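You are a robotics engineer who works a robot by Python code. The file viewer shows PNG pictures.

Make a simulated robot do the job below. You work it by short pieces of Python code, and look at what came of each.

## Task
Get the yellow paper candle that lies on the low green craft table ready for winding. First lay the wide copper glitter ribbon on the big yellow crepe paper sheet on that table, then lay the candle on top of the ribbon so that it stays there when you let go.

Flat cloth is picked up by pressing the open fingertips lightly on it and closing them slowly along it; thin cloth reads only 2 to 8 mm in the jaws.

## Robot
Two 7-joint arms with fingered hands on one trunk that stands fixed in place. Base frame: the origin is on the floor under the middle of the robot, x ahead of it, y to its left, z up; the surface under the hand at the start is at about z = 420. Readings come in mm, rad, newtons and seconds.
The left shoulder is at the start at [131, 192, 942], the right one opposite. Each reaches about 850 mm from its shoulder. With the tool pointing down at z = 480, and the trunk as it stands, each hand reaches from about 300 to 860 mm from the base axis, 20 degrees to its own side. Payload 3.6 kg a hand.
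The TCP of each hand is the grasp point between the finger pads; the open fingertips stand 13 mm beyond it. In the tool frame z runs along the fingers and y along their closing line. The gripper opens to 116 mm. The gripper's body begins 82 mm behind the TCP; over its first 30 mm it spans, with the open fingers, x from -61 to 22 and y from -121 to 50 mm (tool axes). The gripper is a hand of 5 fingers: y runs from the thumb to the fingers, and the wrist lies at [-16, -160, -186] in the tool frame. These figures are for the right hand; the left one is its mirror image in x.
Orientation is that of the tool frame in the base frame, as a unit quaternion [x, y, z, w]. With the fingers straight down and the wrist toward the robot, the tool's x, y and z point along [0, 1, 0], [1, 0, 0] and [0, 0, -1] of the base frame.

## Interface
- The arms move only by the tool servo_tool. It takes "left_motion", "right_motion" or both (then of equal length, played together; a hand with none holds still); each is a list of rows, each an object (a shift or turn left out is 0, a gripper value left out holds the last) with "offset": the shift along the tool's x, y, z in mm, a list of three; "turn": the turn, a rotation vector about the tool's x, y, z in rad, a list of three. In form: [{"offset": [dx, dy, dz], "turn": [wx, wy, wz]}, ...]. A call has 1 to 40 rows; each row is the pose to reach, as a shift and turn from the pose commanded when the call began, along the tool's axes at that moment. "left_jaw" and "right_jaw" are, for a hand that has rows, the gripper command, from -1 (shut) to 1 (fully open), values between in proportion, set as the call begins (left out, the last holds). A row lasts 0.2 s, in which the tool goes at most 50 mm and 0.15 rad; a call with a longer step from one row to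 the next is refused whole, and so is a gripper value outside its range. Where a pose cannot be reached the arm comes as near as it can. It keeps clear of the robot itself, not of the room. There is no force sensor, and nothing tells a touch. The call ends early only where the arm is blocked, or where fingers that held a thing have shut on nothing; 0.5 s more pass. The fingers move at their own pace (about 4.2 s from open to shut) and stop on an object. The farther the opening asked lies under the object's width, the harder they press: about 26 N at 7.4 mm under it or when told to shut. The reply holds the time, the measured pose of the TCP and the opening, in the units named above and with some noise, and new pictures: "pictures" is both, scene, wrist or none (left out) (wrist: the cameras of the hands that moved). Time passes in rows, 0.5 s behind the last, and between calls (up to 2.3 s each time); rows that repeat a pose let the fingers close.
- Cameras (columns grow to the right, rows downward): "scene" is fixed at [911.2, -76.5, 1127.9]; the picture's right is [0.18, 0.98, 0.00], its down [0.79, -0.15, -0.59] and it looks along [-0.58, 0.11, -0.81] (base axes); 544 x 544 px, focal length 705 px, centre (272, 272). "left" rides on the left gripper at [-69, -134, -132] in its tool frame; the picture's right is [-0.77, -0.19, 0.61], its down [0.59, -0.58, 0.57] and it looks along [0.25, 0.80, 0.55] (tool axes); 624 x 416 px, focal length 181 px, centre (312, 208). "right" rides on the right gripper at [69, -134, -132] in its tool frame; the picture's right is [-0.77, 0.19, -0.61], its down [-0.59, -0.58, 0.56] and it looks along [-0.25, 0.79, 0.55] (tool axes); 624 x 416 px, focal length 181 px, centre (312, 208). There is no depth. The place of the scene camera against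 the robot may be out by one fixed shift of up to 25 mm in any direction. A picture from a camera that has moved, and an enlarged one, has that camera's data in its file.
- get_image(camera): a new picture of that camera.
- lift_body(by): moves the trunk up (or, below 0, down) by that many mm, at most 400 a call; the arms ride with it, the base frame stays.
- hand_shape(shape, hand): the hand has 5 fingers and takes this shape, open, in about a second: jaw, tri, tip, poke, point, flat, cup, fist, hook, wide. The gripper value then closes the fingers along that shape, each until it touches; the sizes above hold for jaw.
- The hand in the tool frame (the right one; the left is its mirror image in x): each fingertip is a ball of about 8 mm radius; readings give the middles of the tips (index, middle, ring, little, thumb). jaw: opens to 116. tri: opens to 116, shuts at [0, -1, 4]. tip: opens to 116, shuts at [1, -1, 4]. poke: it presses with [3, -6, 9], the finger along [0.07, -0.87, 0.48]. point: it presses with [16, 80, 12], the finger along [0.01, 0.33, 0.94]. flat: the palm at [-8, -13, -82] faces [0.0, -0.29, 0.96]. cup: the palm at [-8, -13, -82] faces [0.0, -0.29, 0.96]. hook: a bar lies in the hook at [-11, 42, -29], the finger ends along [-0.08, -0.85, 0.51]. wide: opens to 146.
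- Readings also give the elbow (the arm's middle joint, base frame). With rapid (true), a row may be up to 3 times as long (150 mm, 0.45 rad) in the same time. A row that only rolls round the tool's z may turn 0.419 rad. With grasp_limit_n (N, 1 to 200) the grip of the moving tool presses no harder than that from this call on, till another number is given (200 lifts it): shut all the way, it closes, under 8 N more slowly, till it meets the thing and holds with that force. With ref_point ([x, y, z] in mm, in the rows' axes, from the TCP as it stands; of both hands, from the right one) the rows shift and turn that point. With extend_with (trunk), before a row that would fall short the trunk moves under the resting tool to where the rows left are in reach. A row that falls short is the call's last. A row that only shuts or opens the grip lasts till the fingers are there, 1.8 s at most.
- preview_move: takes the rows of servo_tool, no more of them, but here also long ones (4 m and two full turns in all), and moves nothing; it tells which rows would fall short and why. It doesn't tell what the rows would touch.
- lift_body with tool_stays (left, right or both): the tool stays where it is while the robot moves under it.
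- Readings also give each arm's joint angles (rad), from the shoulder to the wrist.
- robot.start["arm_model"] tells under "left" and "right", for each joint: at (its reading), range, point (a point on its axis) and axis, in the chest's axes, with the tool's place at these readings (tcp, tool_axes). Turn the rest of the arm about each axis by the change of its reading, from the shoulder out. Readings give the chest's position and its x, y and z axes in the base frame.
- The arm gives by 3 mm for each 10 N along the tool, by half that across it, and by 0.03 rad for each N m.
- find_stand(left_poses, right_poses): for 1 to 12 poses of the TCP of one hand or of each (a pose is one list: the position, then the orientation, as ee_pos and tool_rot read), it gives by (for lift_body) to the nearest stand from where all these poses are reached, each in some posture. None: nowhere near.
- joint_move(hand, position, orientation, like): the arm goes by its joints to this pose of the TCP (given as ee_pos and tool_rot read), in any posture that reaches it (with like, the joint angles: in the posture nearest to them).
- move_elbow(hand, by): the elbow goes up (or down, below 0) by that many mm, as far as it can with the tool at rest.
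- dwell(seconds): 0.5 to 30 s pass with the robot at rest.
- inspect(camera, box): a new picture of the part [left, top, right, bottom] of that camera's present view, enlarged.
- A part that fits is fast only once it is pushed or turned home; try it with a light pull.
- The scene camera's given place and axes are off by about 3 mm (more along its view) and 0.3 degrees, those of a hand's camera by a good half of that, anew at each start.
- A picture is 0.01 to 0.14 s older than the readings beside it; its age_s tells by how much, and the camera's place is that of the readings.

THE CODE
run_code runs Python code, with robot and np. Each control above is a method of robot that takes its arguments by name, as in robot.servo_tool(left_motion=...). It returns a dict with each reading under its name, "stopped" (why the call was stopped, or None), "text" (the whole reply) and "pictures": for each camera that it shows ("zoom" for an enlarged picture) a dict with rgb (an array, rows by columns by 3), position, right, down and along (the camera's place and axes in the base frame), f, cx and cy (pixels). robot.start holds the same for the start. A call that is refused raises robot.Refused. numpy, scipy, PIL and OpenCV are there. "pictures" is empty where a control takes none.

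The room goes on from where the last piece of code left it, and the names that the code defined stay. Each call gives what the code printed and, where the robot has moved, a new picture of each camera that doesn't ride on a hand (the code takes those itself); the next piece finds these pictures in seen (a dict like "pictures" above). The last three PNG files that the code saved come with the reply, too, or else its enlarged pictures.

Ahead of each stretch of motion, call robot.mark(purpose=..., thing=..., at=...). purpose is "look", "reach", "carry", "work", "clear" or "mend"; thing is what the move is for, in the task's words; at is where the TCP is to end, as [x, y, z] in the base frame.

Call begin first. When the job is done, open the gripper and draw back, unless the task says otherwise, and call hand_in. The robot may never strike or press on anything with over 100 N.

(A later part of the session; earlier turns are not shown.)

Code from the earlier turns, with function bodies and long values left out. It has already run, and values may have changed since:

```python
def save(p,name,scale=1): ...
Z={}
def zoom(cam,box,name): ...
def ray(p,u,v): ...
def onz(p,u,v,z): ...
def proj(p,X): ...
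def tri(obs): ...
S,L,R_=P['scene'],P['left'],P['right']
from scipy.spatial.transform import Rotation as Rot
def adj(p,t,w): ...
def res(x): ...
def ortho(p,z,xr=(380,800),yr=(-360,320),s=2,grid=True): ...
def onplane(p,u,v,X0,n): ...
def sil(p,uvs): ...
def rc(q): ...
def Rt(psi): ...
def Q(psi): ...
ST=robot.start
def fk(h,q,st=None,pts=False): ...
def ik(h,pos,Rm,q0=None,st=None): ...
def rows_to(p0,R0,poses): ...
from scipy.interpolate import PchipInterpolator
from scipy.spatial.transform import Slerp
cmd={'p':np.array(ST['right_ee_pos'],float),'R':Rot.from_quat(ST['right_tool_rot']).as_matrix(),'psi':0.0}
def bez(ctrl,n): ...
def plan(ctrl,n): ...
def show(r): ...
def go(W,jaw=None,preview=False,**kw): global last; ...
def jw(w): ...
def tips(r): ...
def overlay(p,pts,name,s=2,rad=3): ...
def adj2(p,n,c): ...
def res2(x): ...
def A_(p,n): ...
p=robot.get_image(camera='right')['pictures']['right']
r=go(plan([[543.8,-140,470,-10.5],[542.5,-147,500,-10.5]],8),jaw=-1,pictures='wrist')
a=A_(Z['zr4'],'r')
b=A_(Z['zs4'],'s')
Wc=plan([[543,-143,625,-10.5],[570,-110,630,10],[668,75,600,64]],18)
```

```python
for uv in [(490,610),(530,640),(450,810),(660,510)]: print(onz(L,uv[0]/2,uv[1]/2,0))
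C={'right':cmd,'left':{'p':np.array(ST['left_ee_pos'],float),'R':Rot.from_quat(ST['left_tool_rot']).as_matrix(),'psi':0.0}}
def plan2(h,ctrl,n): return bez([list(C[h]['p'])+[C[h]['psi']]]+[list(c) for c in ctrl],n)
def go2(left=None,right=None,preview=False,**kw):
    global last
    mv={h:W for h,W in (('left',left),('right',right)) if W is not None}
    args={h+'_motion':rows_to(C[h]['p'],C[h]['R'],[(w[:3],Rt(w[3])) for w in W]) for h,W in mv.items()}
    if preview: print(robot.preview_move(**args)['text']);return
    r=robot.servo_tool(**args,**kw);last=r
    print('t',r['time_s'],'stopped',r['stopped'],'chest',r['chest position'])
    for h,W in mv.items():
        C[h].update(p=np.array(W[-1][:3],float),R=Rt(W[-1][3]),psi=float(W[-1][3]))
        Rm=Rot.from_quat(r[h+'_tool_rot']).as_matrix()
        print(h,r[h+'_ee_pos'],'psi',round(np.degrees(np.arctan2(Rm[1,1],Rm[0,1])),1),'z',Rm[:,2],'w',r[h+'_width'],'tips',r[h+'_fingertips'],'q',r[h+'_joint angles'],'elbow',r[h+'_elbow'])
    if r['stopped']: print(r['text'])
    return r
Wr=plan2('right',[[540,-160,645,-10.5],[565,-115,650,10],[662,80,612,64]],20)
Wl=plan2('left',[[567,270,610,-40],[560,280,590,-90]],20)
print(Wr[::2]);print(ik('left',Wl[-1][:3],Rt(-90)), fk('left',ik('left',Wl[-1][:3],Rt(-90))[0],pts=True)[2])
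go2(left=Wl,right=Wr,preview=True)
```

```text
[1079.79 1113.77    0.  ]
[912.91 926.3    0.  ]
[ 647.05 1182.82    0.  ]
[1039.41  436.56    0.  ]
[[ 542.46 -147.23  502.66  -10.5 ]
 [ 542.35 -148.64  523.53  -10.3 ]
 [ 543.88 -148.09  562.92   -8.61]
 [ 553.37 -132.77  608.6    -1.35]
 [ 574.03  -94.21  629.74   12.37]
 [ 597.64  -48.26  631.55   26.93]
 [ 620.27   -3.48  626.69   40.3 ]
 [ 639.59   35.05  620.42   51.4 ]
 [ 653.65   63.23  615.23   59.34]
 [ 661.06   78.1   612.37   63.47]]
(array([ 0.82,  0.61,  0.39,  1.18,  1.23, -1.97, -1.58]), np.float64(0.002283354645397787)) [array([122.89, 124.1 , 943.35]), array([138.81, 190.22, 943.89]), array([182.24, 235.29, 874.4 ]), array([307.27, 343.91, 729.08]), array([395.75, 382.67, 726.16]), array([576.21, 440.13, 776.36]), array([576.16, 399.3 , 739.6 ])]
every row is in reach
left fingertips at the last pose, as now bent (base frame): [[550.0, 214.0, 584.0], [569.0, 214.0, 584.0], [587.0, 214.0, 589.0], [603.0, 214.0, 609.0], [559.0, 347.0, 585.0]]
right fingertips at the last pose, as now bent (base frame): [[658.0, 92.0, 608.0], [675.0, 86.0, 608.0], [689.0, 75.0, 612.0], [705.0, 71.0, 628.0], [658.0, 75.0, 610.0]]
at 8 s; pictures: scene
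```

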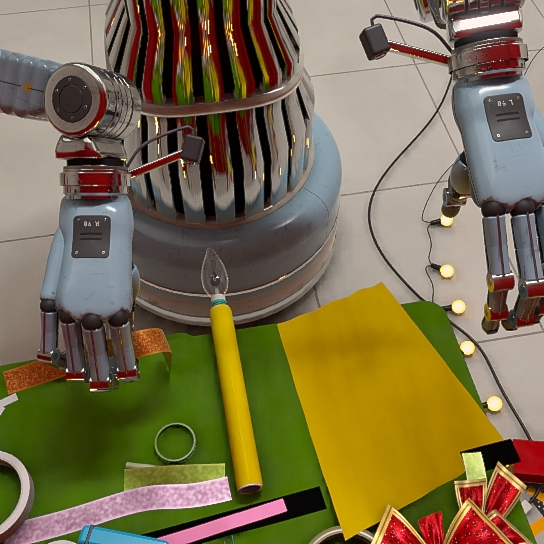

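```python
Wr=plan2('right',[[540,-160,645,-10.5],[565,-115,650,10],[662,80,612,64]],22)
Wl=plan2('left',[[568,260,610,-30],[570,280,590,-65]],22)
robot.mark(purpose='carry',thing='wide copper glitter ribbon',at=[662,80,612])
r=go2(left=Wl,right=Wr,left_jaw=jw(60),pictures='both')
save(r['pictures']['right'],'r5.png',2);save(r['pictures']['left'],'l5.png',2);save(r['pictures']['scene'],'s5.png',2)
P5=r['pictures']
```

```text
t 12.2 stopped None chest [104.6, -0.3, 950.4]
left [569.5, 281.0, 590.9] psi -64.8 z [-0. -0. -1.] w 60.8 tips [[-9.3, 38.0, 5.5], [10.0, 38.5, 3.9], [27.5, 38.9, -0.6], [43.9, 41.2, -17.2], [0.1, -39.5, 5.0]] q [0.529, 0.86, 0.113, 1.485, 1.573, -1.368, -1.131] elbow [230.5, 414.7, 745.3]
right [662.0, 81.3, 611.5] psi 63.9 z [ 0. -0. -1.] w 13.1 tips [[8.5, 9.2, 4.2], [-10.4, 11.3, 3.8], [-26.7, 6.4, 0.1], [-44.3, 9.8, -17.4], [-0.4, -7.2, 2.2]] q [1.258, 0.602, -0.869, 1.393, 1.253, -0.808, -0.309] elbow [406.1, -280.0, 800.6]
at 13 s; pictures: scene, r5.png, l5.png, s5.png
```

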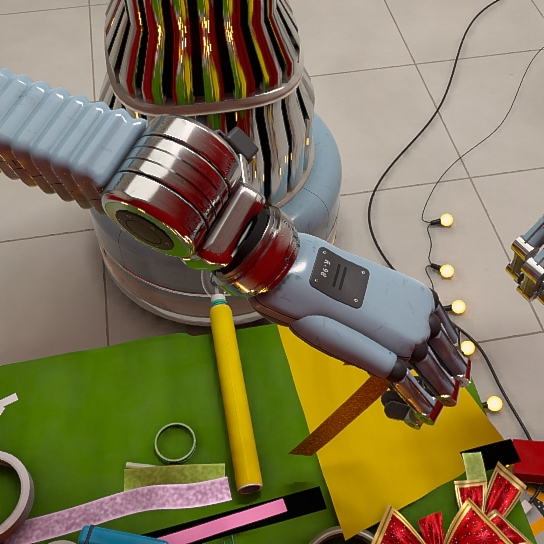

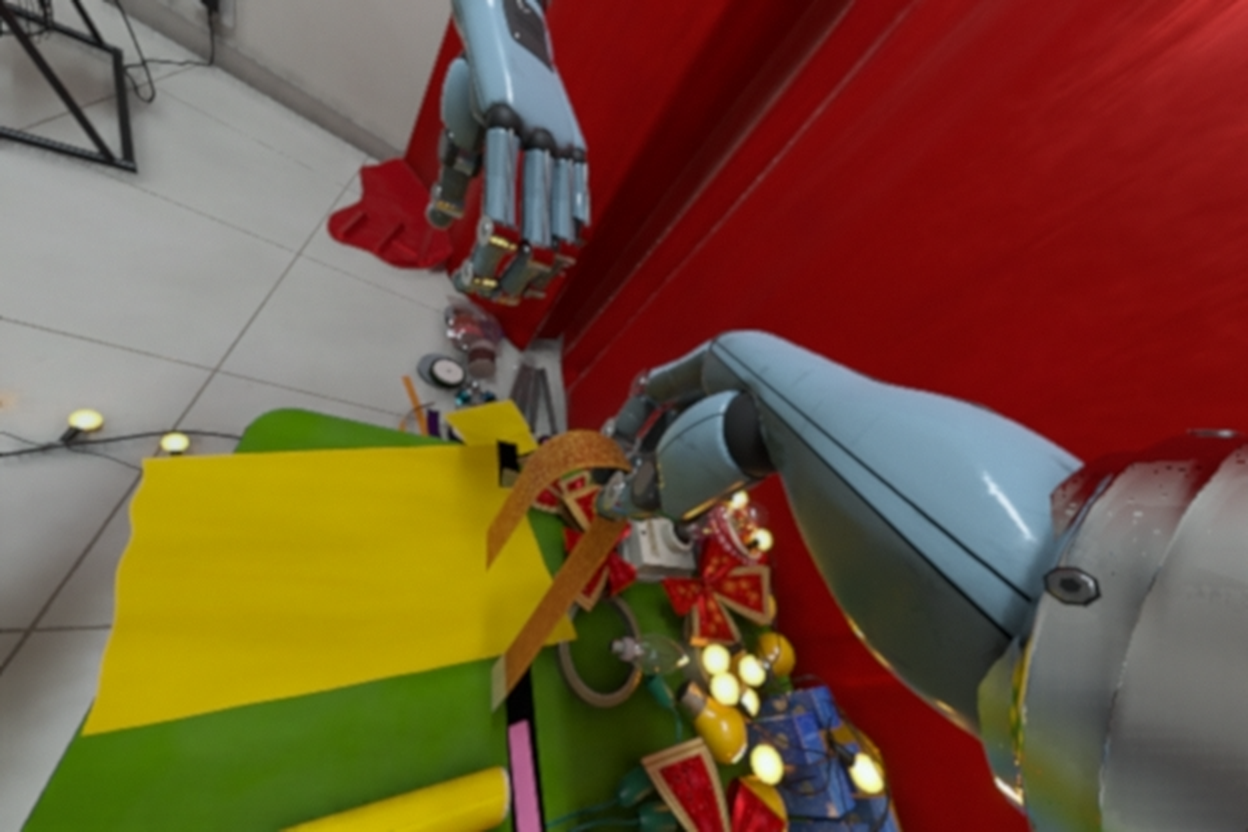

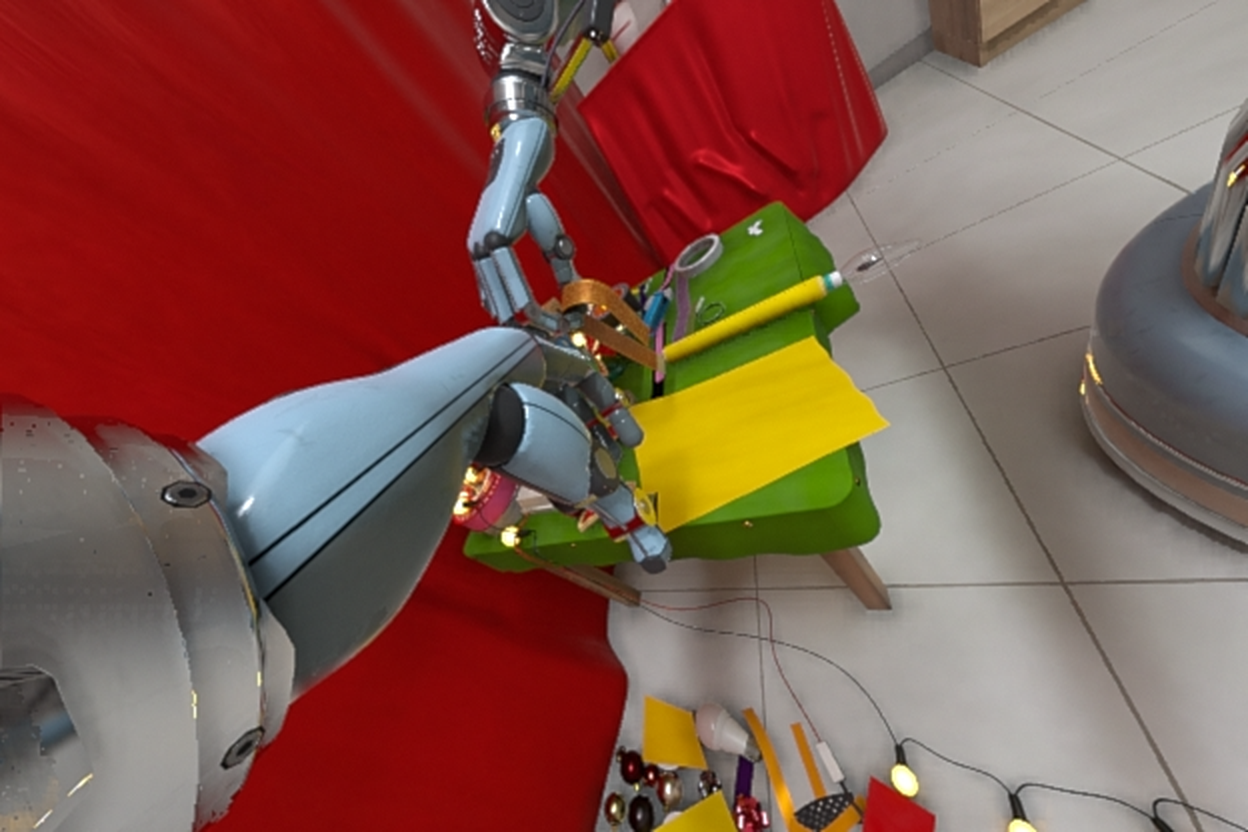

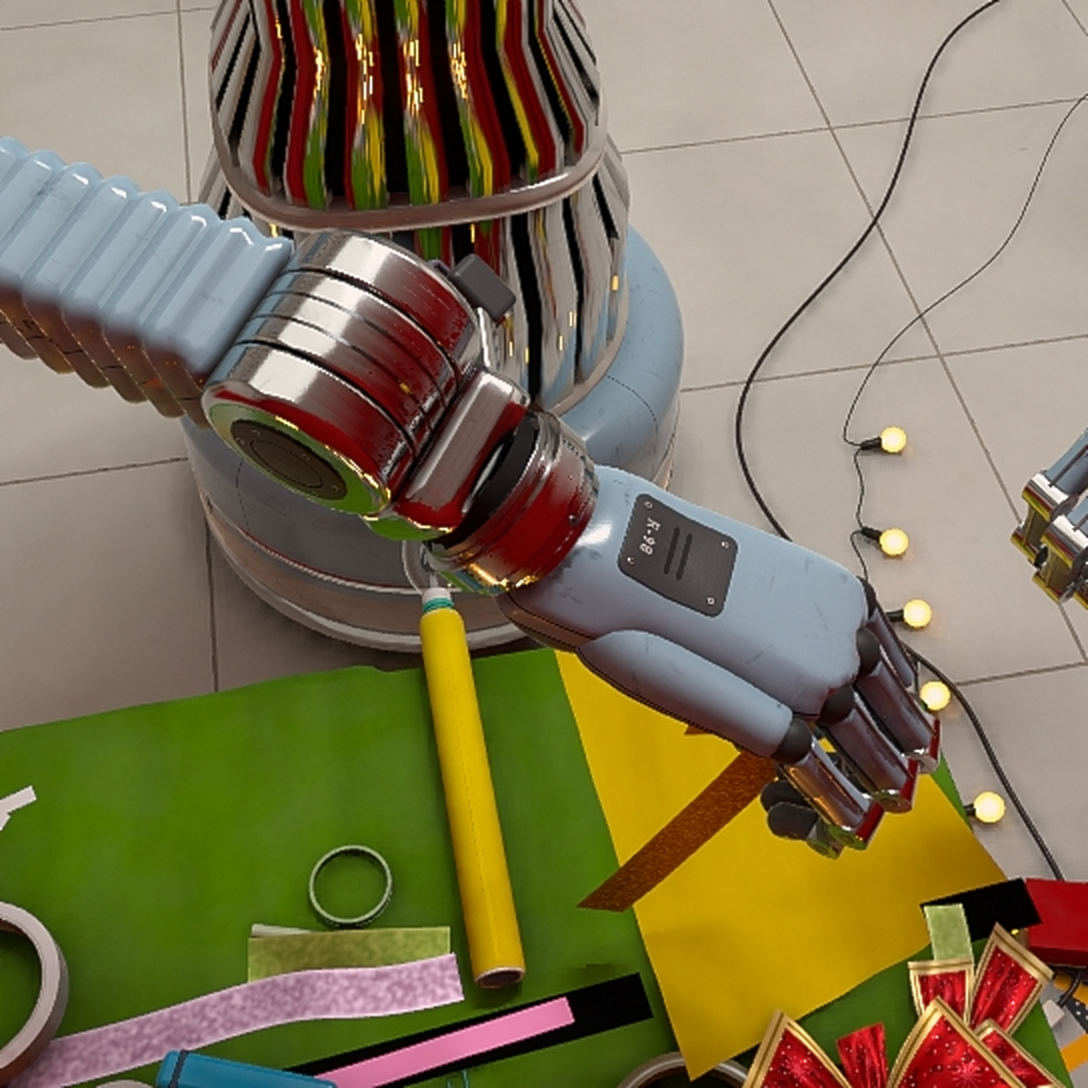

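```python
zoom('right',[200,205,360,365],'zr5');save(Z['zr5'],'zr5.png',2)
zoom('left',[260,125,350,195],'zl5');save(Z['zl5'],'zl5.png',2)
zoom('scene',[270,340,430,500],'zs5');save(Z['zs5'],'zs5.png',2)
```

```text
zr5 (416, 624, 3) {'position': array([541.4,  -9. , 744.1]), 'right': array([ 0.77, -0.17,  0.61]), 'down': array([ 0.28, -0.78, -0.56]), 'along': array([ 0.57,  0.6 , -0.55]), 'f': 471.2, 'cx': 395.2, 'cy': 7.8, 'age_s': 0.095}
zl5 (416, 624, 3) {'position': array([450. , 374.3, 721.1]), 'right': array([-0.77, -0.16, -0.61]), 'down': array([ 0.29,  0.77, -0.57]), 'along': array([ 0.56, -0.62, -0.55]), 'f': 1077.0, 'cx': 353.6, 'cy': 493.3, 'age_s': 0.098}
zs5 (544, 544, 3) {'position': array([ 911.2,  -76.5, 1127.9]), 'right': array([0.18, 0.98, 0.  ]), 'down': array([ 0.79, -0.15, -0.59]), 'along': array([-0.58,  0.11, -0.81]), 'f': 2397.2, 'cx': 6.8, 'cy': -231.2, 'age_s': 0.11}
at 13 s; pictures: zr5.png, zl5.png, zs5.png
```

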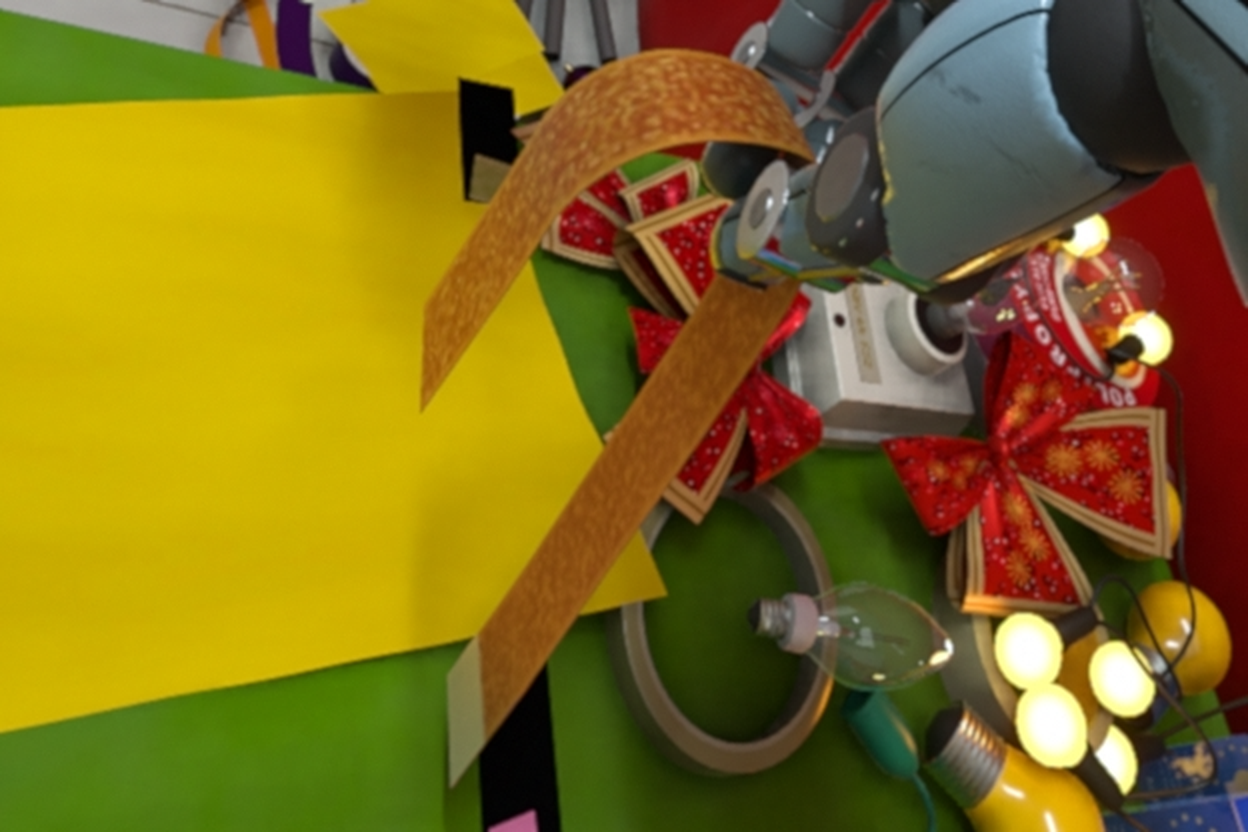

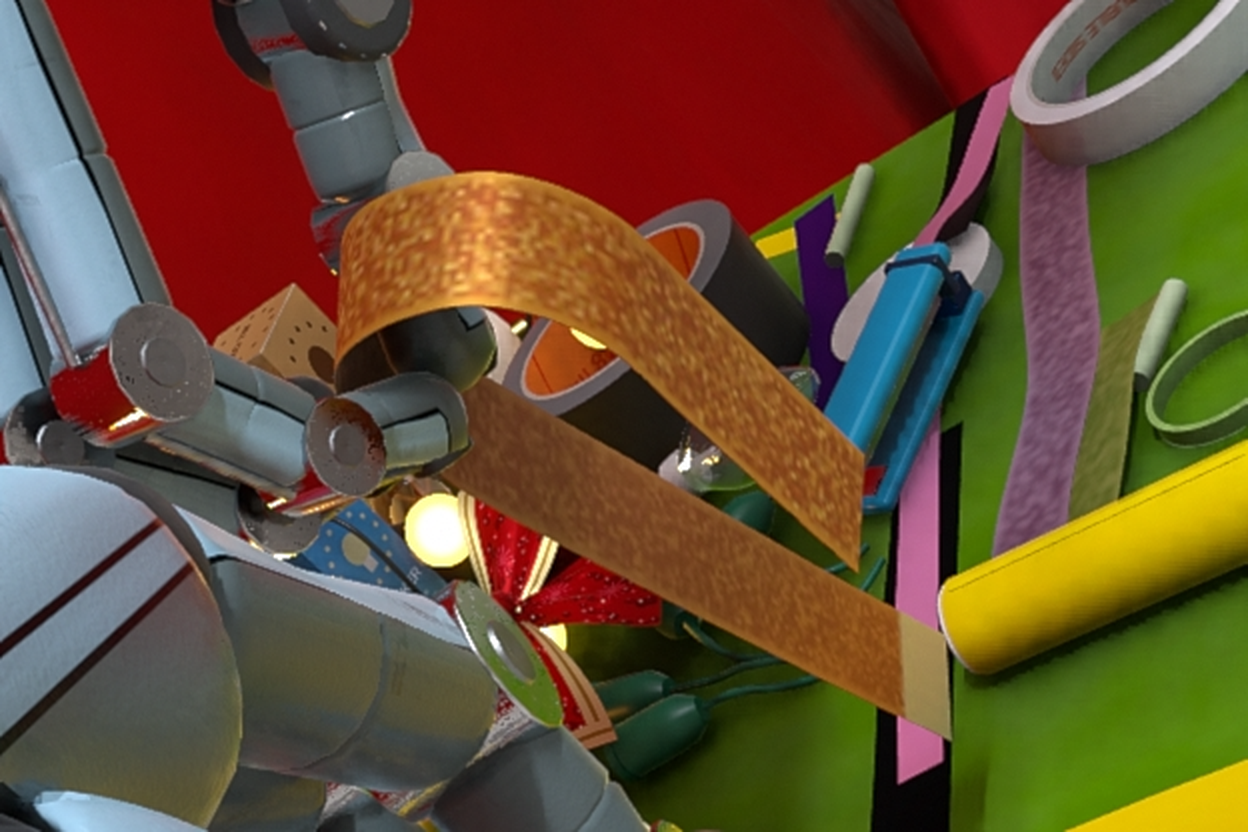

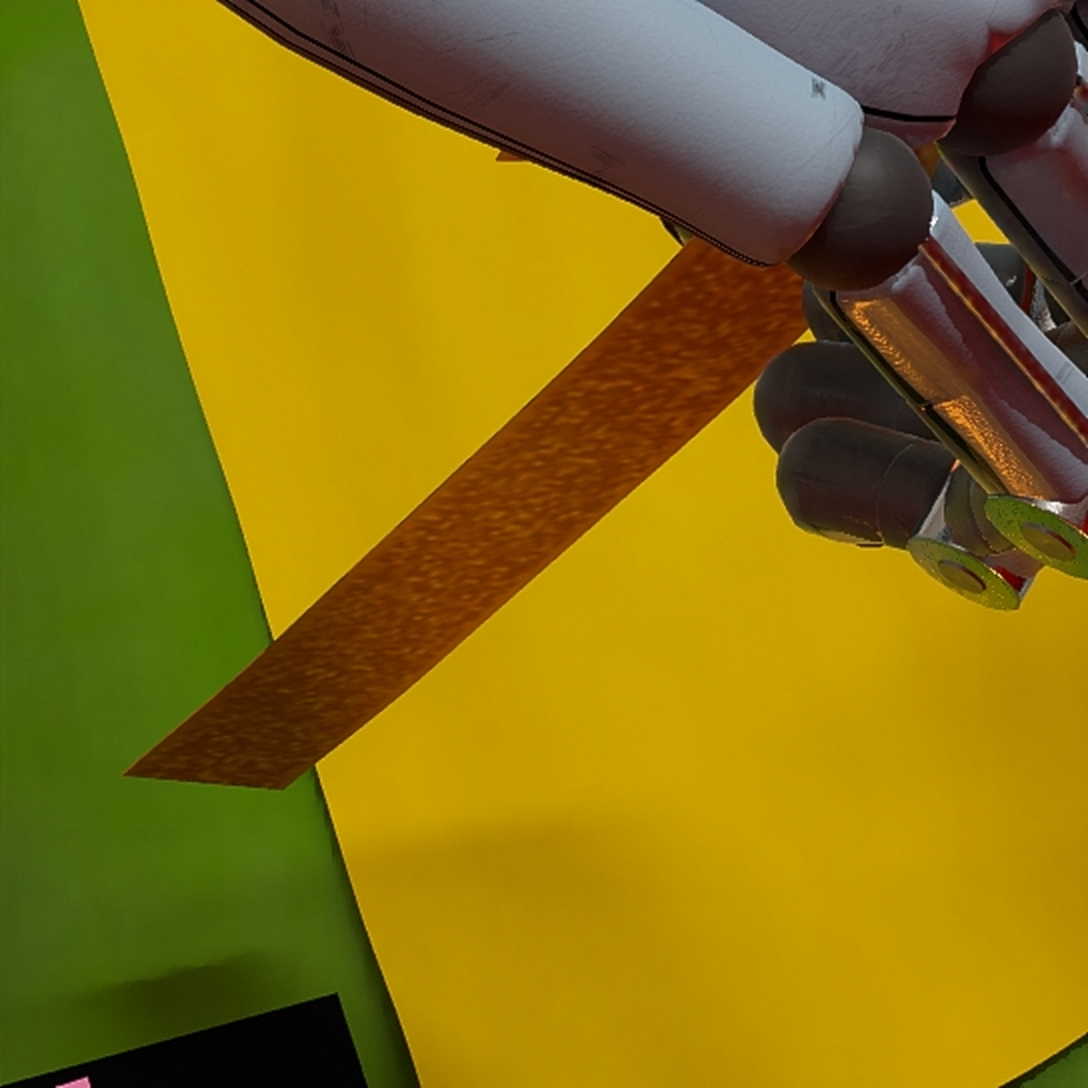

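```python
a=A_(Z['zr5'],'r');b=A_(Z['zs5'],'s');c=A_(Z['zl5'],'l')
def t2(*o): return tri([(p,u/2,v/2) for p,u,v in o])
E={'t_thumb':t2((a,451,789),(b,122,775),(c,946,635)),'t_fing':t2((a,447,677),(b,285,790),(c,951,742)),
's_thumb':t2((a,420,413),(b,495,161),(c,865,456)),'s_fing':t2((a,424,307),(c,858,572))}
p0=np.array(last['right_ee_pos']);R0=Rot.from_quat(last['right_tool_rot']).as_matrix()
ET={}
for k,(X,e_) in E.items(): ET[k]=R0.T@(X-p0);print(k,X,e_,'tool',ET[k])
w=E['t_fing'][0]-E['t_thumb'][0];w2=E['s_fing'][0]-E['s_thumb'][0]
print(w,w2,R0.T@w,R0.T@w2)
wn=(w+w2)/np.linalg.norm(w+w2)
# profile along finger-side edge in the left picture
for uv in [(951,742),(700,612),(445,480),(337,380),(400,318),(490,307),(600,342),(700,428),(858,572)]:
    X=onplane(c,uv[0]/2,uv[1]/2,(E['t_fing'][0]+E['s_fing'][0])/2,wn);print(uv,X,R0.T@(X-p0))
for uv in [(451,789),(640,530),(795,290),(815,162),(700,140),(600,178),(530,260),(420,413)]:
    X=onplane(a,uv[0]/2,uv[1]/2,(E['t_thumb'][0]+E['s_thumb'][0])/2,wn);print(uv,X,R0.T@(X-p0))
```

```text
t_thumb [662.03   0.73 461.71] [3.3, 2.5, 2.6] tool [-35.15 -72.09 149.98]
t_fing [664.6   24.8  451.05] [3.4, 2.7, 2.8] tool [-26.83 -49.35 160.59]
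s_thumb [617.57  60.58 545.03] [2.5, 2.3, 2.3] tool [ 30.92 -38.07  66.45]
s_fing [620.97  84.51 537.34] [1.7, 1.7] tool [ 38.43 -15.07  74.09]
[  2.56  24.06 -10.66] [ 3.39 23.94 -7.69] [ 8.32 22.75 10.61] [ 7.51 23.    7.64]
(951, 742) [658.53  40.02 461.04] [-14.71 -38.36 150.55]
(700, 612) [664.72  67.4  534.65] [ -8.38 -11.16  76.89]
(445, 480) [669.71  89.43 593.86] [-3.3  10.72 17.64]
(337, 380) [662.05 101.48 622.88] [  8.81  18.12 -11.43]
(400, 318) [642.18 105.48 626.89] [ 28.4   12.96 -15.47]
(490, 307) [629.45 104.58 620.41] [39.45  6.56 -9.02]
(600, 342) [622.22  99.42 604.57] [43.71 -1.24  6.83]
(700, 428) [624.94  89.23 578.82] [36.85 -9.15 32.61]
(858, 572) [631.77  69.   528.14] [ 21.92 -24.23  83.34]
(451, 789) [675.27  -1.95 429.63] [-48.14 -68.62 182.09]
(640, 530) [675.3   37.31 532.29] [-31.12 -33.52  79.33]
(795, 290) [670.89  65.55 604.7 ] [-14.9  -10.21   6.85]
(815, 162) [656.46  77.89 632.29] [  3.42  -5.53 -20.79]
(700, 140) [632.72  79.39 628.51] [ 25.41 -14.63 -17.05]
(600, 178) [619.75  75.99 615.41] [ 35.59 -23.38  -3.96]
(530, 260) [616.23  68.85 595.61] [ 35.65 -31.31  15.86]
(420, 413) [612.75  54.26 556.33] [ 32.44 -45.88  55.16]
at 13 s; pictures: none, as the robot has not moved
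```

```python
def Gm(yaw,tilt):
    y,t=np.radians([yaw,tilt]);l=np.array([np.cos(y),-np.sin(y),0]);w=np.array([np.sin(y)*np.cos(t),np.cos(y)*np.cos(t),np.sin(t)])
    return np.array([l,w,np.cross(l,w)])
G=Gm(17,20);RL=Rt(63)@G
def path(h,ctrl,Rend,n):
    W=bez([list(C[h]['p'])+[0]]+[list(c)+[0] for c in ctrl],n)[:,:3]
    u=(1-np.cos(np.pi*np.arange(1,n+1)/n))/2
    Rs=Slerp([0,1],Rot.from_matrix([C[h]['R'],Rend]))(np.clip(u,0,1)).as_matrix()
    return list(zip(W,Rs))
def go3(left=None,right=None,preview=False,**kw):
    global last
    mv={h:W for h,W in (('left',left),('right',right)) if W is not None}
    args={h+'_motion':rows_to(C[h]['p'],C[h]['R'],W) for h,W in mv.items()}
    if preview:
        t=robot.preview_move(**args)['text'];print(t);return t
    r=robot.servo_tool(**args,**kw);last=r
    print('t',r['time_s'],'stopped',r['stopped'],'chest',r['chest position'])
    for h,W in mv.items():
        C[h].update(p=np.array(W[-1][0],float),R=np.array(W[-1][1]))
        Rm=Rot.from_quat(r[h+'_tool_rot']).as_matrix()
        print(h,r[h+'_ee_pos'],'roterr',np.degrees(Rot.from_matrix(Rm@C[h]['R'].T).as_rotvec()),'w',r[h+'_width'],'tips',r[h+'_fingertips'],'q',r[h+'_joint angles'],'elbow',r[h+'_elbow'])
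    if r['stopped']: print(r['text'])
    return r
W=path('right',[[699,68,608]],RL,9)
t=go3(right=W+[(np.array([620,100,520]),RL),(np.array([541,138,440]),RL)],preview=True)
if t.startswith('every row'):
    robot.mark(purpose='carry',thing='wide copper glitter ribbon',at=[699,68,608])
    r=go3(right=W,pictures='wrist')
    zoom('right',[200,180,360,340],'zr6');save(Z['zr6'],'zr6.png',2)
    zoom('left',[250,130,360,220],'zl6');save(Z['zl6'],'zl6.png',2)
    zoom('scene',[290,384,450,544],'zs6');save(Z['zs6'],'zs6.png',2)
```

```text
every row is in reach
right fingertips at the last pose, as now bent (base frame): [[541.0, 152.0, 440.0], [556.0, 141.0, 439.0], [565.0, 126.0, 440.0], [576.0, 111.0, 455.0], [536.0, 135.0, 436.0]]
t 15.1 stopped None chest [104.6, -0.3, 950.2]
right [700.5, 69.4, 606.8] roterr [ 0.07 -0.13 -0.03] w 13.1 tips [[8.5, 9.2, 4.2], [-10.4, 11.3, 3.8], [-26.7, 6.4, 0.1], [-44.3, 9.8, -17.4], [-0.4, -7.2, 2.2]] q [1.014, 0.576, -0.726, 1.436, 1.0, -0.424, -0.075] elbow [355.0, -293.3, 740.1]
zr6 (416, 624, 3) {'position': array([540.2, -14.4, 695. ]), 'right': array([ 0.59, -0.58,  0.56]), 'down': array([ 0.13, -0.61, -0.78]), 'along': array([ 0.8 ,  0.53, -0.28]), 'f': 471.2, 'cx': 395.2, 'cy': 72.8, 'age_s': 0.111}
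zl6 (416, 624, 3) {'position': array([450. , 374.3, 721.1]), 'right': array([-0.77, -0.16, -0.61]), 'down': array([ 0.29,  0.77, -0.57]), 'along': array([ 0.56, -0.62, -0.55]), 'f': 837.7, 'cx': 344.4, 'cy': 360.5, 'age_s': 0.114}
zs6 (544, 544, 3) {'position': array([ 911.2,  -76.5, 1127.9]), 'right': array([0.18, 0.98, 0.  ]), 'down': array([ 0.79, -0.15, -0.59]), 'along': array([-0.58,  0.11, -0.81]), 'f': 2397.2, 'cx': -61.2, 'cy': -380.8, 'age_s': 0.092}
at 15 s; pictures: scene, zr6.png, zl6.png, zs6.png
```

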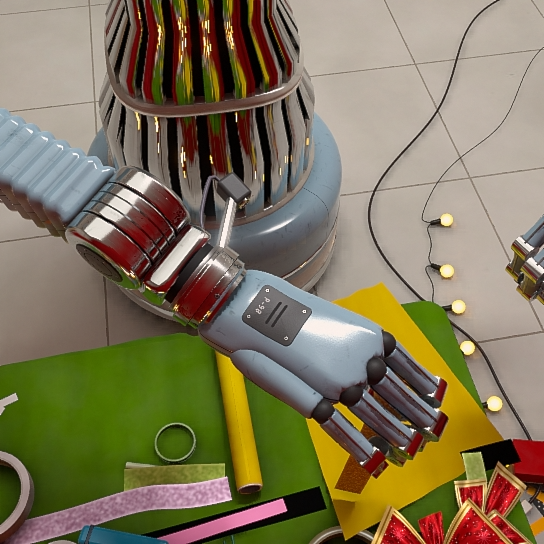

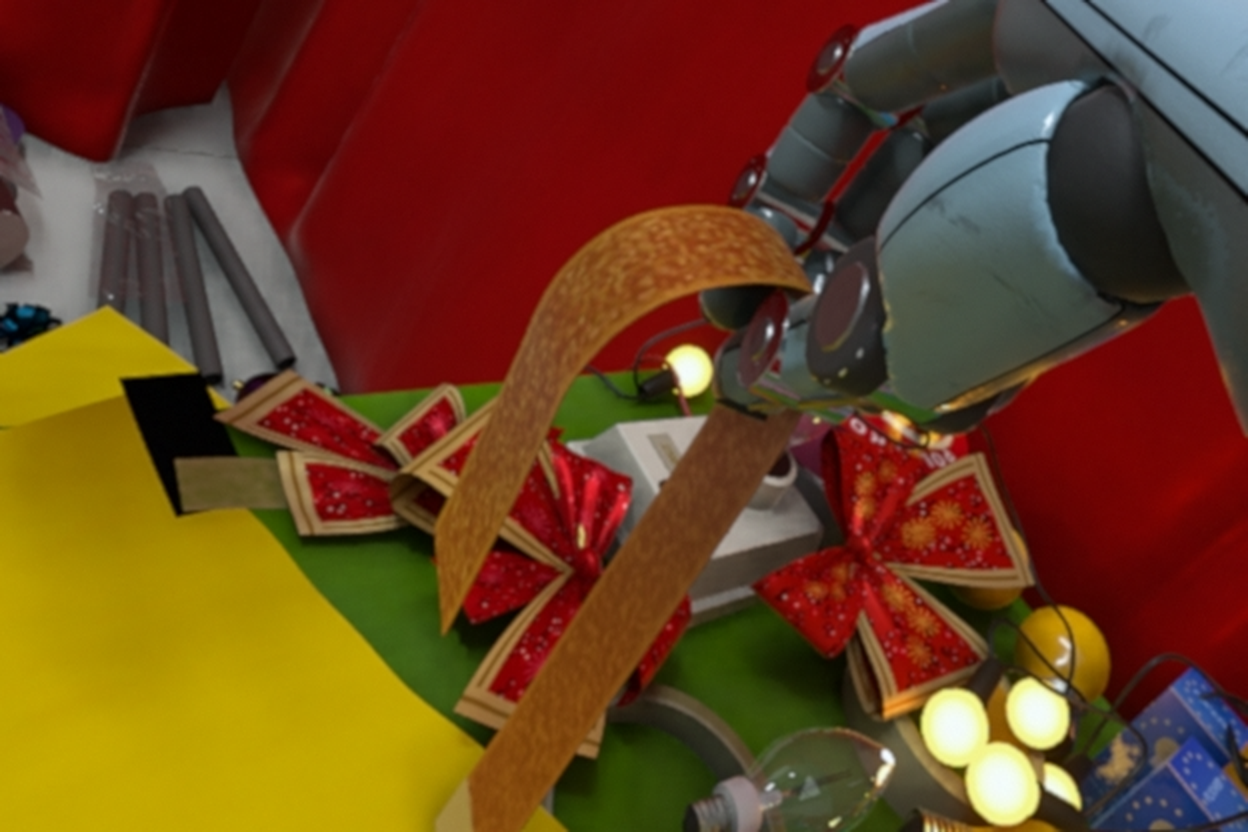

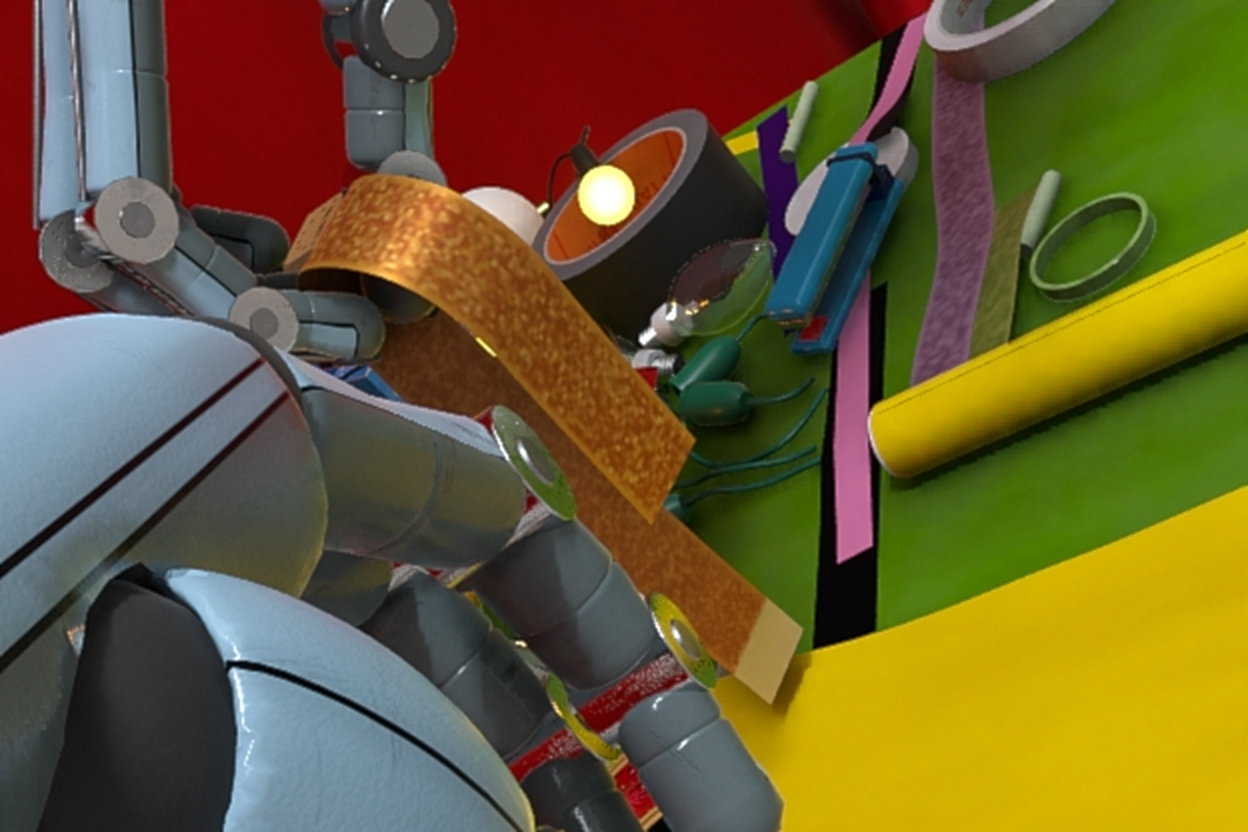

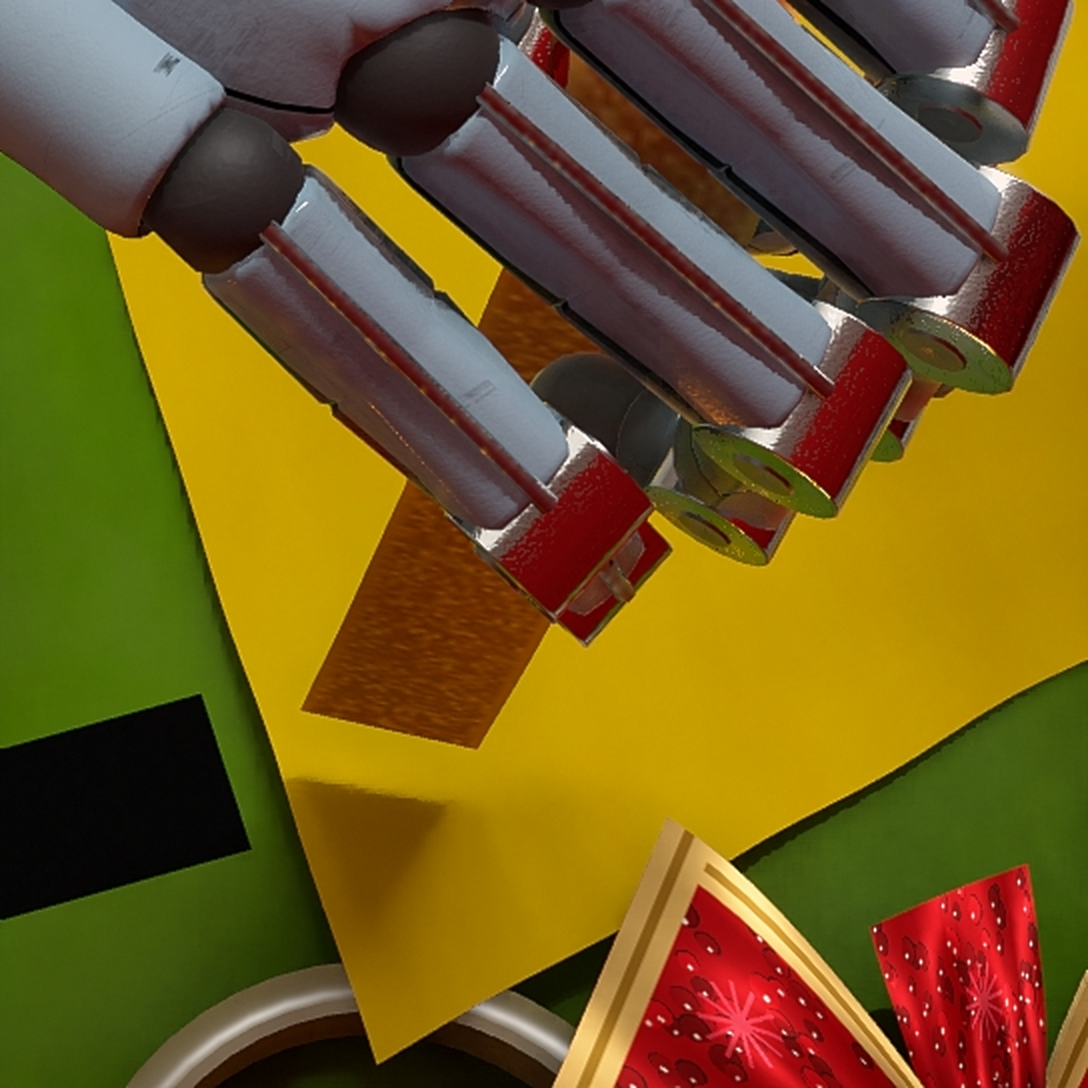

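```python
a=A_(Z['zr6'],'r');b=A_(Z['zs6'],'s');c=A_(Z['zl6'],'l')
E={'t_thumb':t2((b,301,710),(c,802,630)),'t_fing':t2((a,436,822),(b,478,749),(c,771,703)),
's_thumb':t2((a,443,636),(c,696,441)),'s_fing':t2((a,435,524),(c,651,523)),'blk':t2((b,202,694),(c,878,630))}
for k,v in E.items(): print(k,v)
for k,v in {'t_thumb':((Z['zl6'],802,630),(b,301,710)),'t_fing':((Z['zl6'],771,703),(b,478,749)),'t_fing2':((a,436,822),(b,478,749))}.items(): print(k,t2(*v))
```

```text
t_thumb (array([696.56,  43.56, 441.85]), [1.8, 1.8])
t_fing (array([706.15,  65.2 , 438.15]), [3.2, 2.5, 2.5])
s_thumb (array([663.81,  66.41, 528.81]), [1.3, 1.3])
s_fing (array([672.7 ,  91.25, 528.9 ]), [1.3, 1.3])
blk (array([684.6 ,  32.45, 421.29]), [1.5, 1.5])
t_thumb (array([695.37,  41.96, 443.31]), [0.3, 0.3])
t_fing (array([704.6 ,  65.73, 441.46]), [0.7, 0.7])
t_fing2 (array([704.79,  64.2 , 438.97]), [2.4, 2.4])
at 15 s; pictures: none, as the robot has not moved
```

```python
u=np.array([-0.892,0.452,0])
prof=np.array([(0,608),(4,596),(25,586),(50,572),(75,545),(95,515),(106,500),(126,487),(148,467),(162,445)],float)
d=np.r_[0,np.cumsum(np.linalg.norm(np.diff(prof,axis=0),axis=1))]
n=20;tt=np.arange(1,n+1)/n;tt=0.6*(1-np.cos(np.pi*tt))/2+0.4*tt
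pp=PchipInterpolator(d,prof)(tt*d[-1])
W=[(np.array([699,68,0])+s*u+[0,0,z],RL) for s,z in pp]
robot.mark(purpose='carry',thing='wide copper glitter ribbon',at=W[-1][0].tolist())
r=go3(right=W,pictures='wrist')
zoom('right',[220,170,420,330],'zr7');save(Z['zr7'],'zr7.png',2)
zoom('left',[300,150,460,280],'zl7');save(Z['zl7'],'zl7.png',2)
zoom('scene',[260,270,534,544],'zs7');save(Z['zs7'],'zs7.png',2)
```

```text
t 19.7 stopped None chest [104.6, -0.3, 950.2]
right [553.7, 142.1, 445.5] roterr [ 0.07 -0.13 -0.03] w 13.1 tips [[8.5, 9.2, 4.2], [-10.4, 11.3, 3.8], [-26.7, 6.4, 0.1], [-44.3, 9.8, -17.4], [-0.4, -7.2, 2.2]] q [0.609, 0.255, -0.745, 1.365, 0.499, -0.209, -0.065] elbow [230.9, -229.6, 647.6]
zr7 (416, 624, 3) {'position': array([394.2,  57.5, 533.4]), 'right': array([ 0.59, -0.58,  0.56]), 'down': array([ 0.13, -0.61, -0.78]), 'along': array([ 0.8 ,  0.53, -0.28]), 'f': 471.2, 'cx': 291.2, 'cy': 98.8, 'age_s': 0.096}
zl7 (416, 624, 3) {'position': array([450. , 374.3, 721.1]), 'right': array([-0.77, -0.16, -0.61]), 'down': array([ 0.29,  0.77, -0.57]), 'along': array([ 0.56, -0.62, -0.55]), 'f': 579.9, 'cx': 94.4, 'cy': 185.6, 'age_s': 0.099}
zs7 (544, 544, 3) {'position': array([ 911.2,  -76.5, 1127.9]), 'right': array([0.18, 0.98, 0.  ]), 'down': array([ 0.79, -0.15, -0.59]), 'along': array([-0.58,  0.11, -0.81]), 'f': 1399.8, 'cx': 23.8, 'cy': 4.0, 'age_s': 0.11}
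at 20 s; pictures: scene, zr7.png, zl7.png, zs7.png
```

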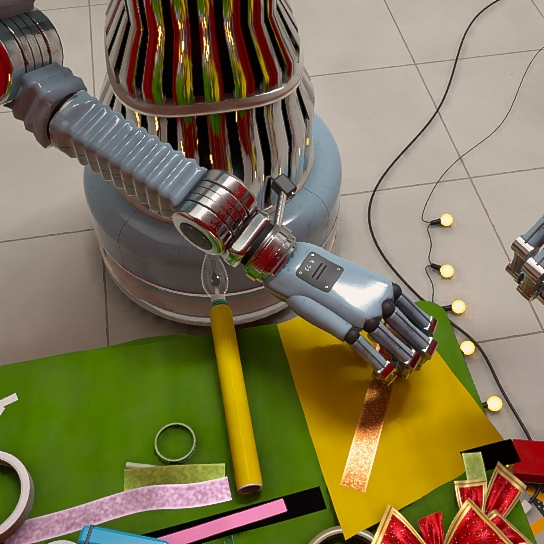

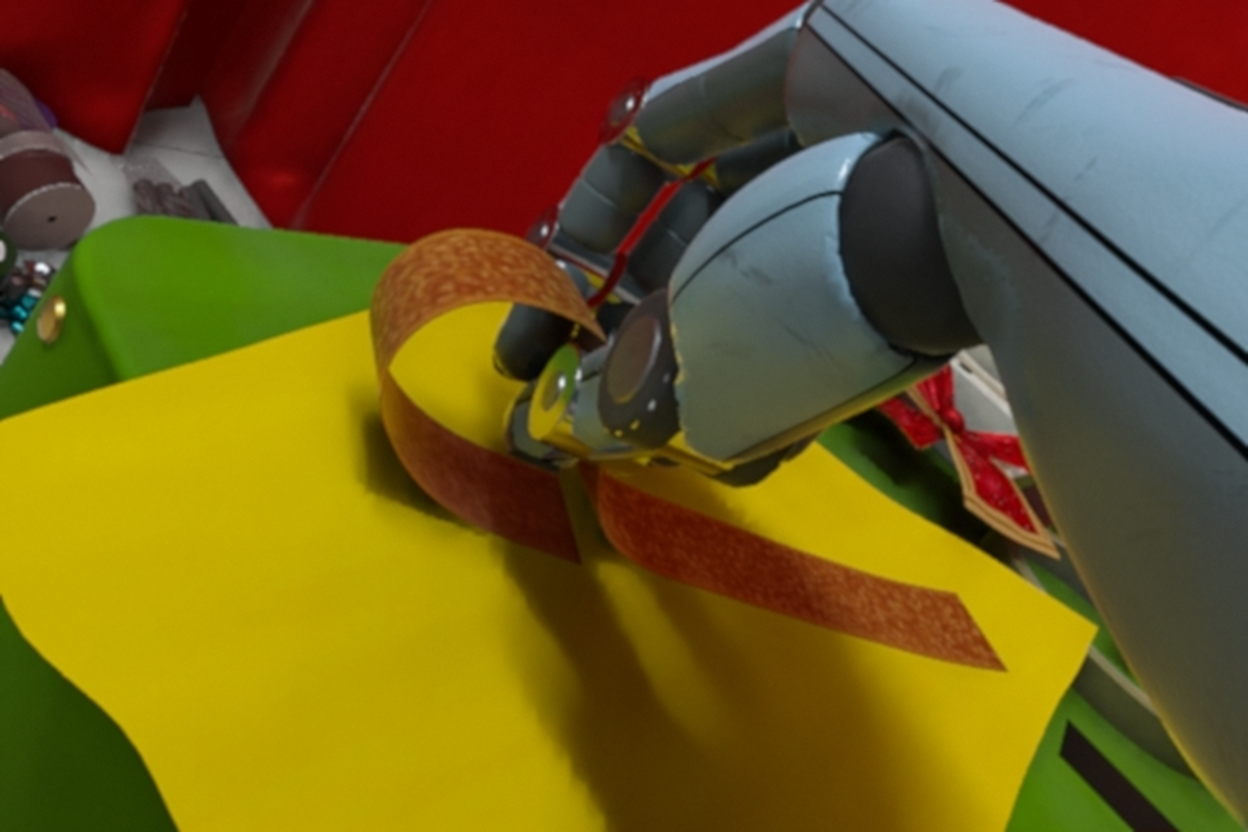

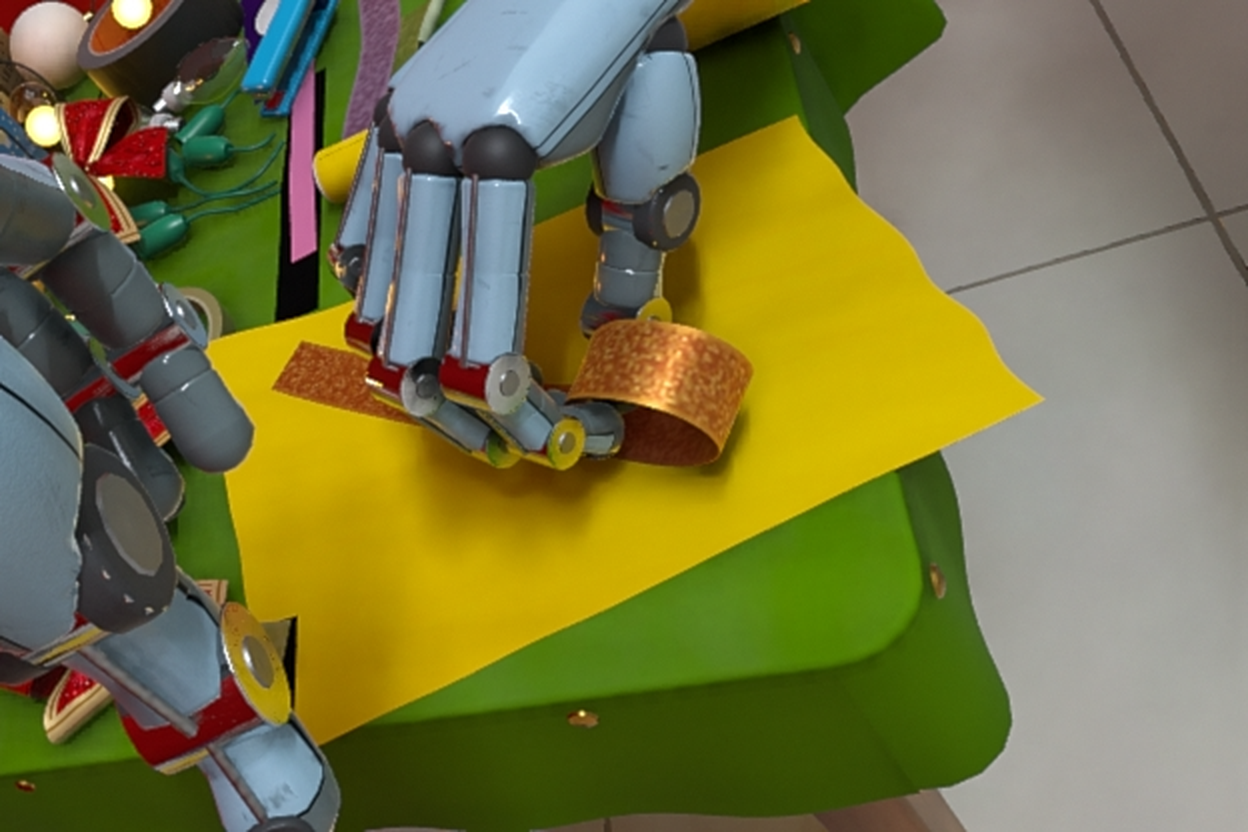

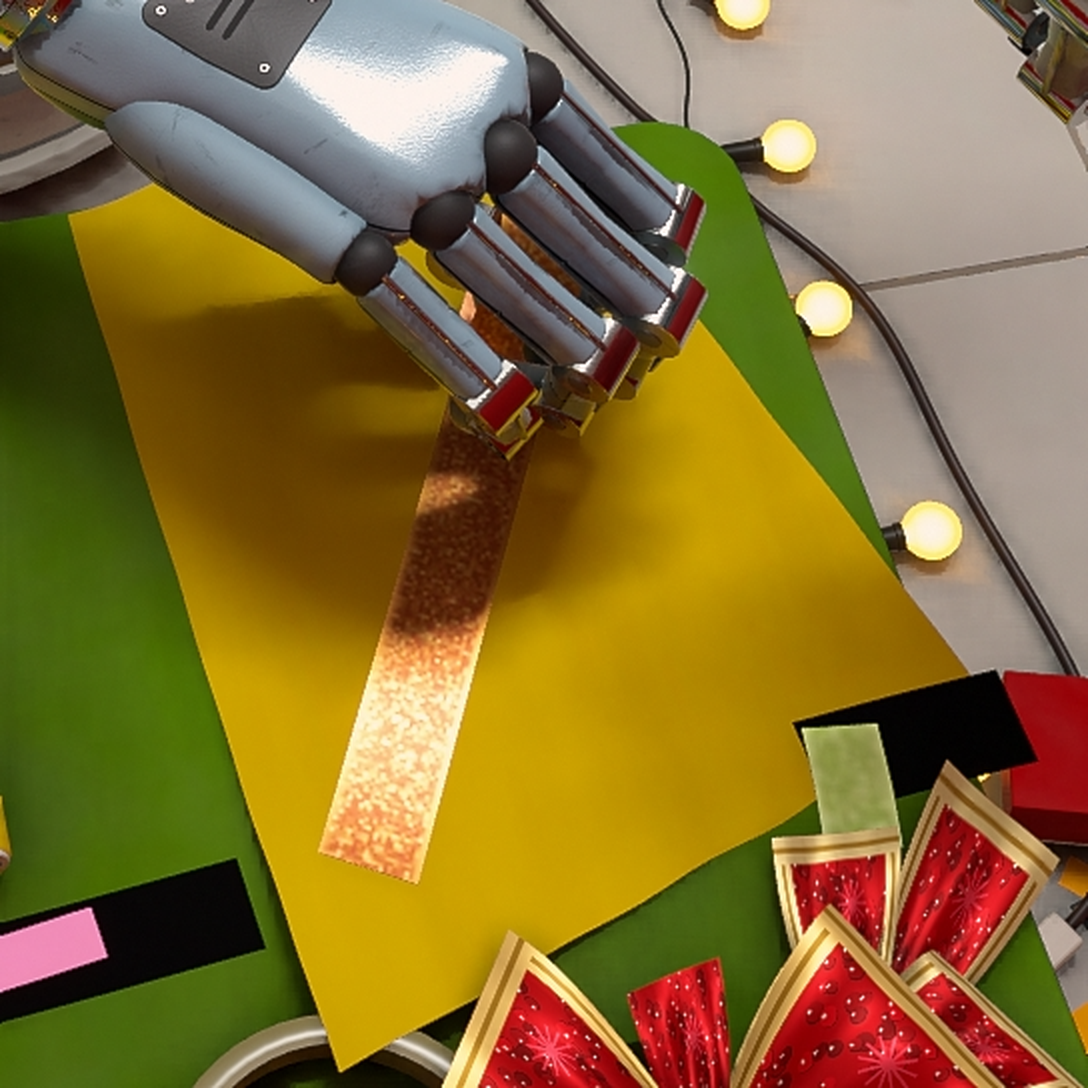

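```python
a=A_(Z['zr7'],'r');b=A_(Z['zs7'],'s');c=A_(Z['zl7'],'l')
print(t2((a,1007,672),(b,318,852),(c,302,341)),t2((a,957,593),(b,419,884),(c,272,387)))
s1,s2=onz(a,581/2,563/2,421.5),onz(a,558/2,472/2,421.5);print(s1,s2)
print(onz(b,318/2,852/2,426),onz(b,419/2,884/2,426),onz(b,428/2,470/2,421.5),onz(b,520/2,490/2,421.5),onz(a,700/2,588/2,421.5),onz(a,700/2,514/2,421.5))
print(t2((c,1045,399),(A_(S,'s'),764,563)),onz(c,900/2,468/2,421),onz(c,690/2,465/2,424))
```

```text
(array([688.8 ,  50.73, 424.66]), [2.8, 2.1, 2.9]) (array([701.24,  73.15, 425.62]), [2.9, 2.1, 2.1])
[558.37 114.94 421.5 ] [571.56 137.35 421.5 ]
[687.18  51.49 426.  ] [699.76  74.64 426.  ] [585.93 107.94 421.5 ] [596.48 131.46 421.5 ] [590.02 101.33 421.5 ] [612.52 118.31 421.5 ]
(array([449.54, 164.03, 420.11]), [2.1, 2.1]) [486.27 177.28 421.  ] [538.43 162.74 424.  ]
at 20 s; pictures: none, as the robot has not moved
```

```python
tgt=C['right']['p']+6*u+[0,0,1]
RL2=Rt(63)@Gm(17,8)
robot.mark(purpose='clear',thing='wide copper glitter ribbon',at=tgt.tolist())
r=go3(right=path('right',[tgt],RL2,8),right_jaw=jw(66),pictures='wrist')
zoom('right',[220,170,420,330],'zr8');save(Z['zr8'],'zr8.png',2)
zoom('left',[300,150,460,280],'zl8');save(Z['zl8'],'zl8.png',2)
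```

```text
t 21.7 stopped None chest [104.5, -0.2, 950.2]
right [548.6, 145.1, 445.9] roterr [ 0.23 -0.21  0.07] w 65.6 tips [[9.1, 39.7, 5.3], [-9.8, 41.3, 4.5], [-26.1, 40.7, 0.1], [-44.2, 43.9, -17.1], [-0.6, -41.0, 5.1]] q [0.606, 0.159, -0.653, 1.449, 0.318, -0.569, -0.031] elbow [232.7, -200.4, 646.3]
zr8 (416, 624, 3) {'position': array([398.8,  80.3, 562.6]), 'right': array([ 0.64, -0.48,  0.6 ]), 'down': array([ 0.06, -0.75, -0.66]), 'along': array([ 0.76,  0.46, -0.45]), 'f': 471.2, 'cx': 291.2, 'cy': 98.8, 'age_s': 0.122}
zl8 (416, 624, 3) {'position': array([450. , 374.3, 721.1]), 'right': array([-0.77, -0.16, -0.61]), 'down': array([ 0.29,  0.77, -0.57]), 'along': array([ 0.56, -0.62, -0.55]), 'f': 579.9, 'cx': 94.4, 'cy': 185.6, 'age_s': 0.125}
at 22 s; pictures: scene, zr8.png, zl8.png
```

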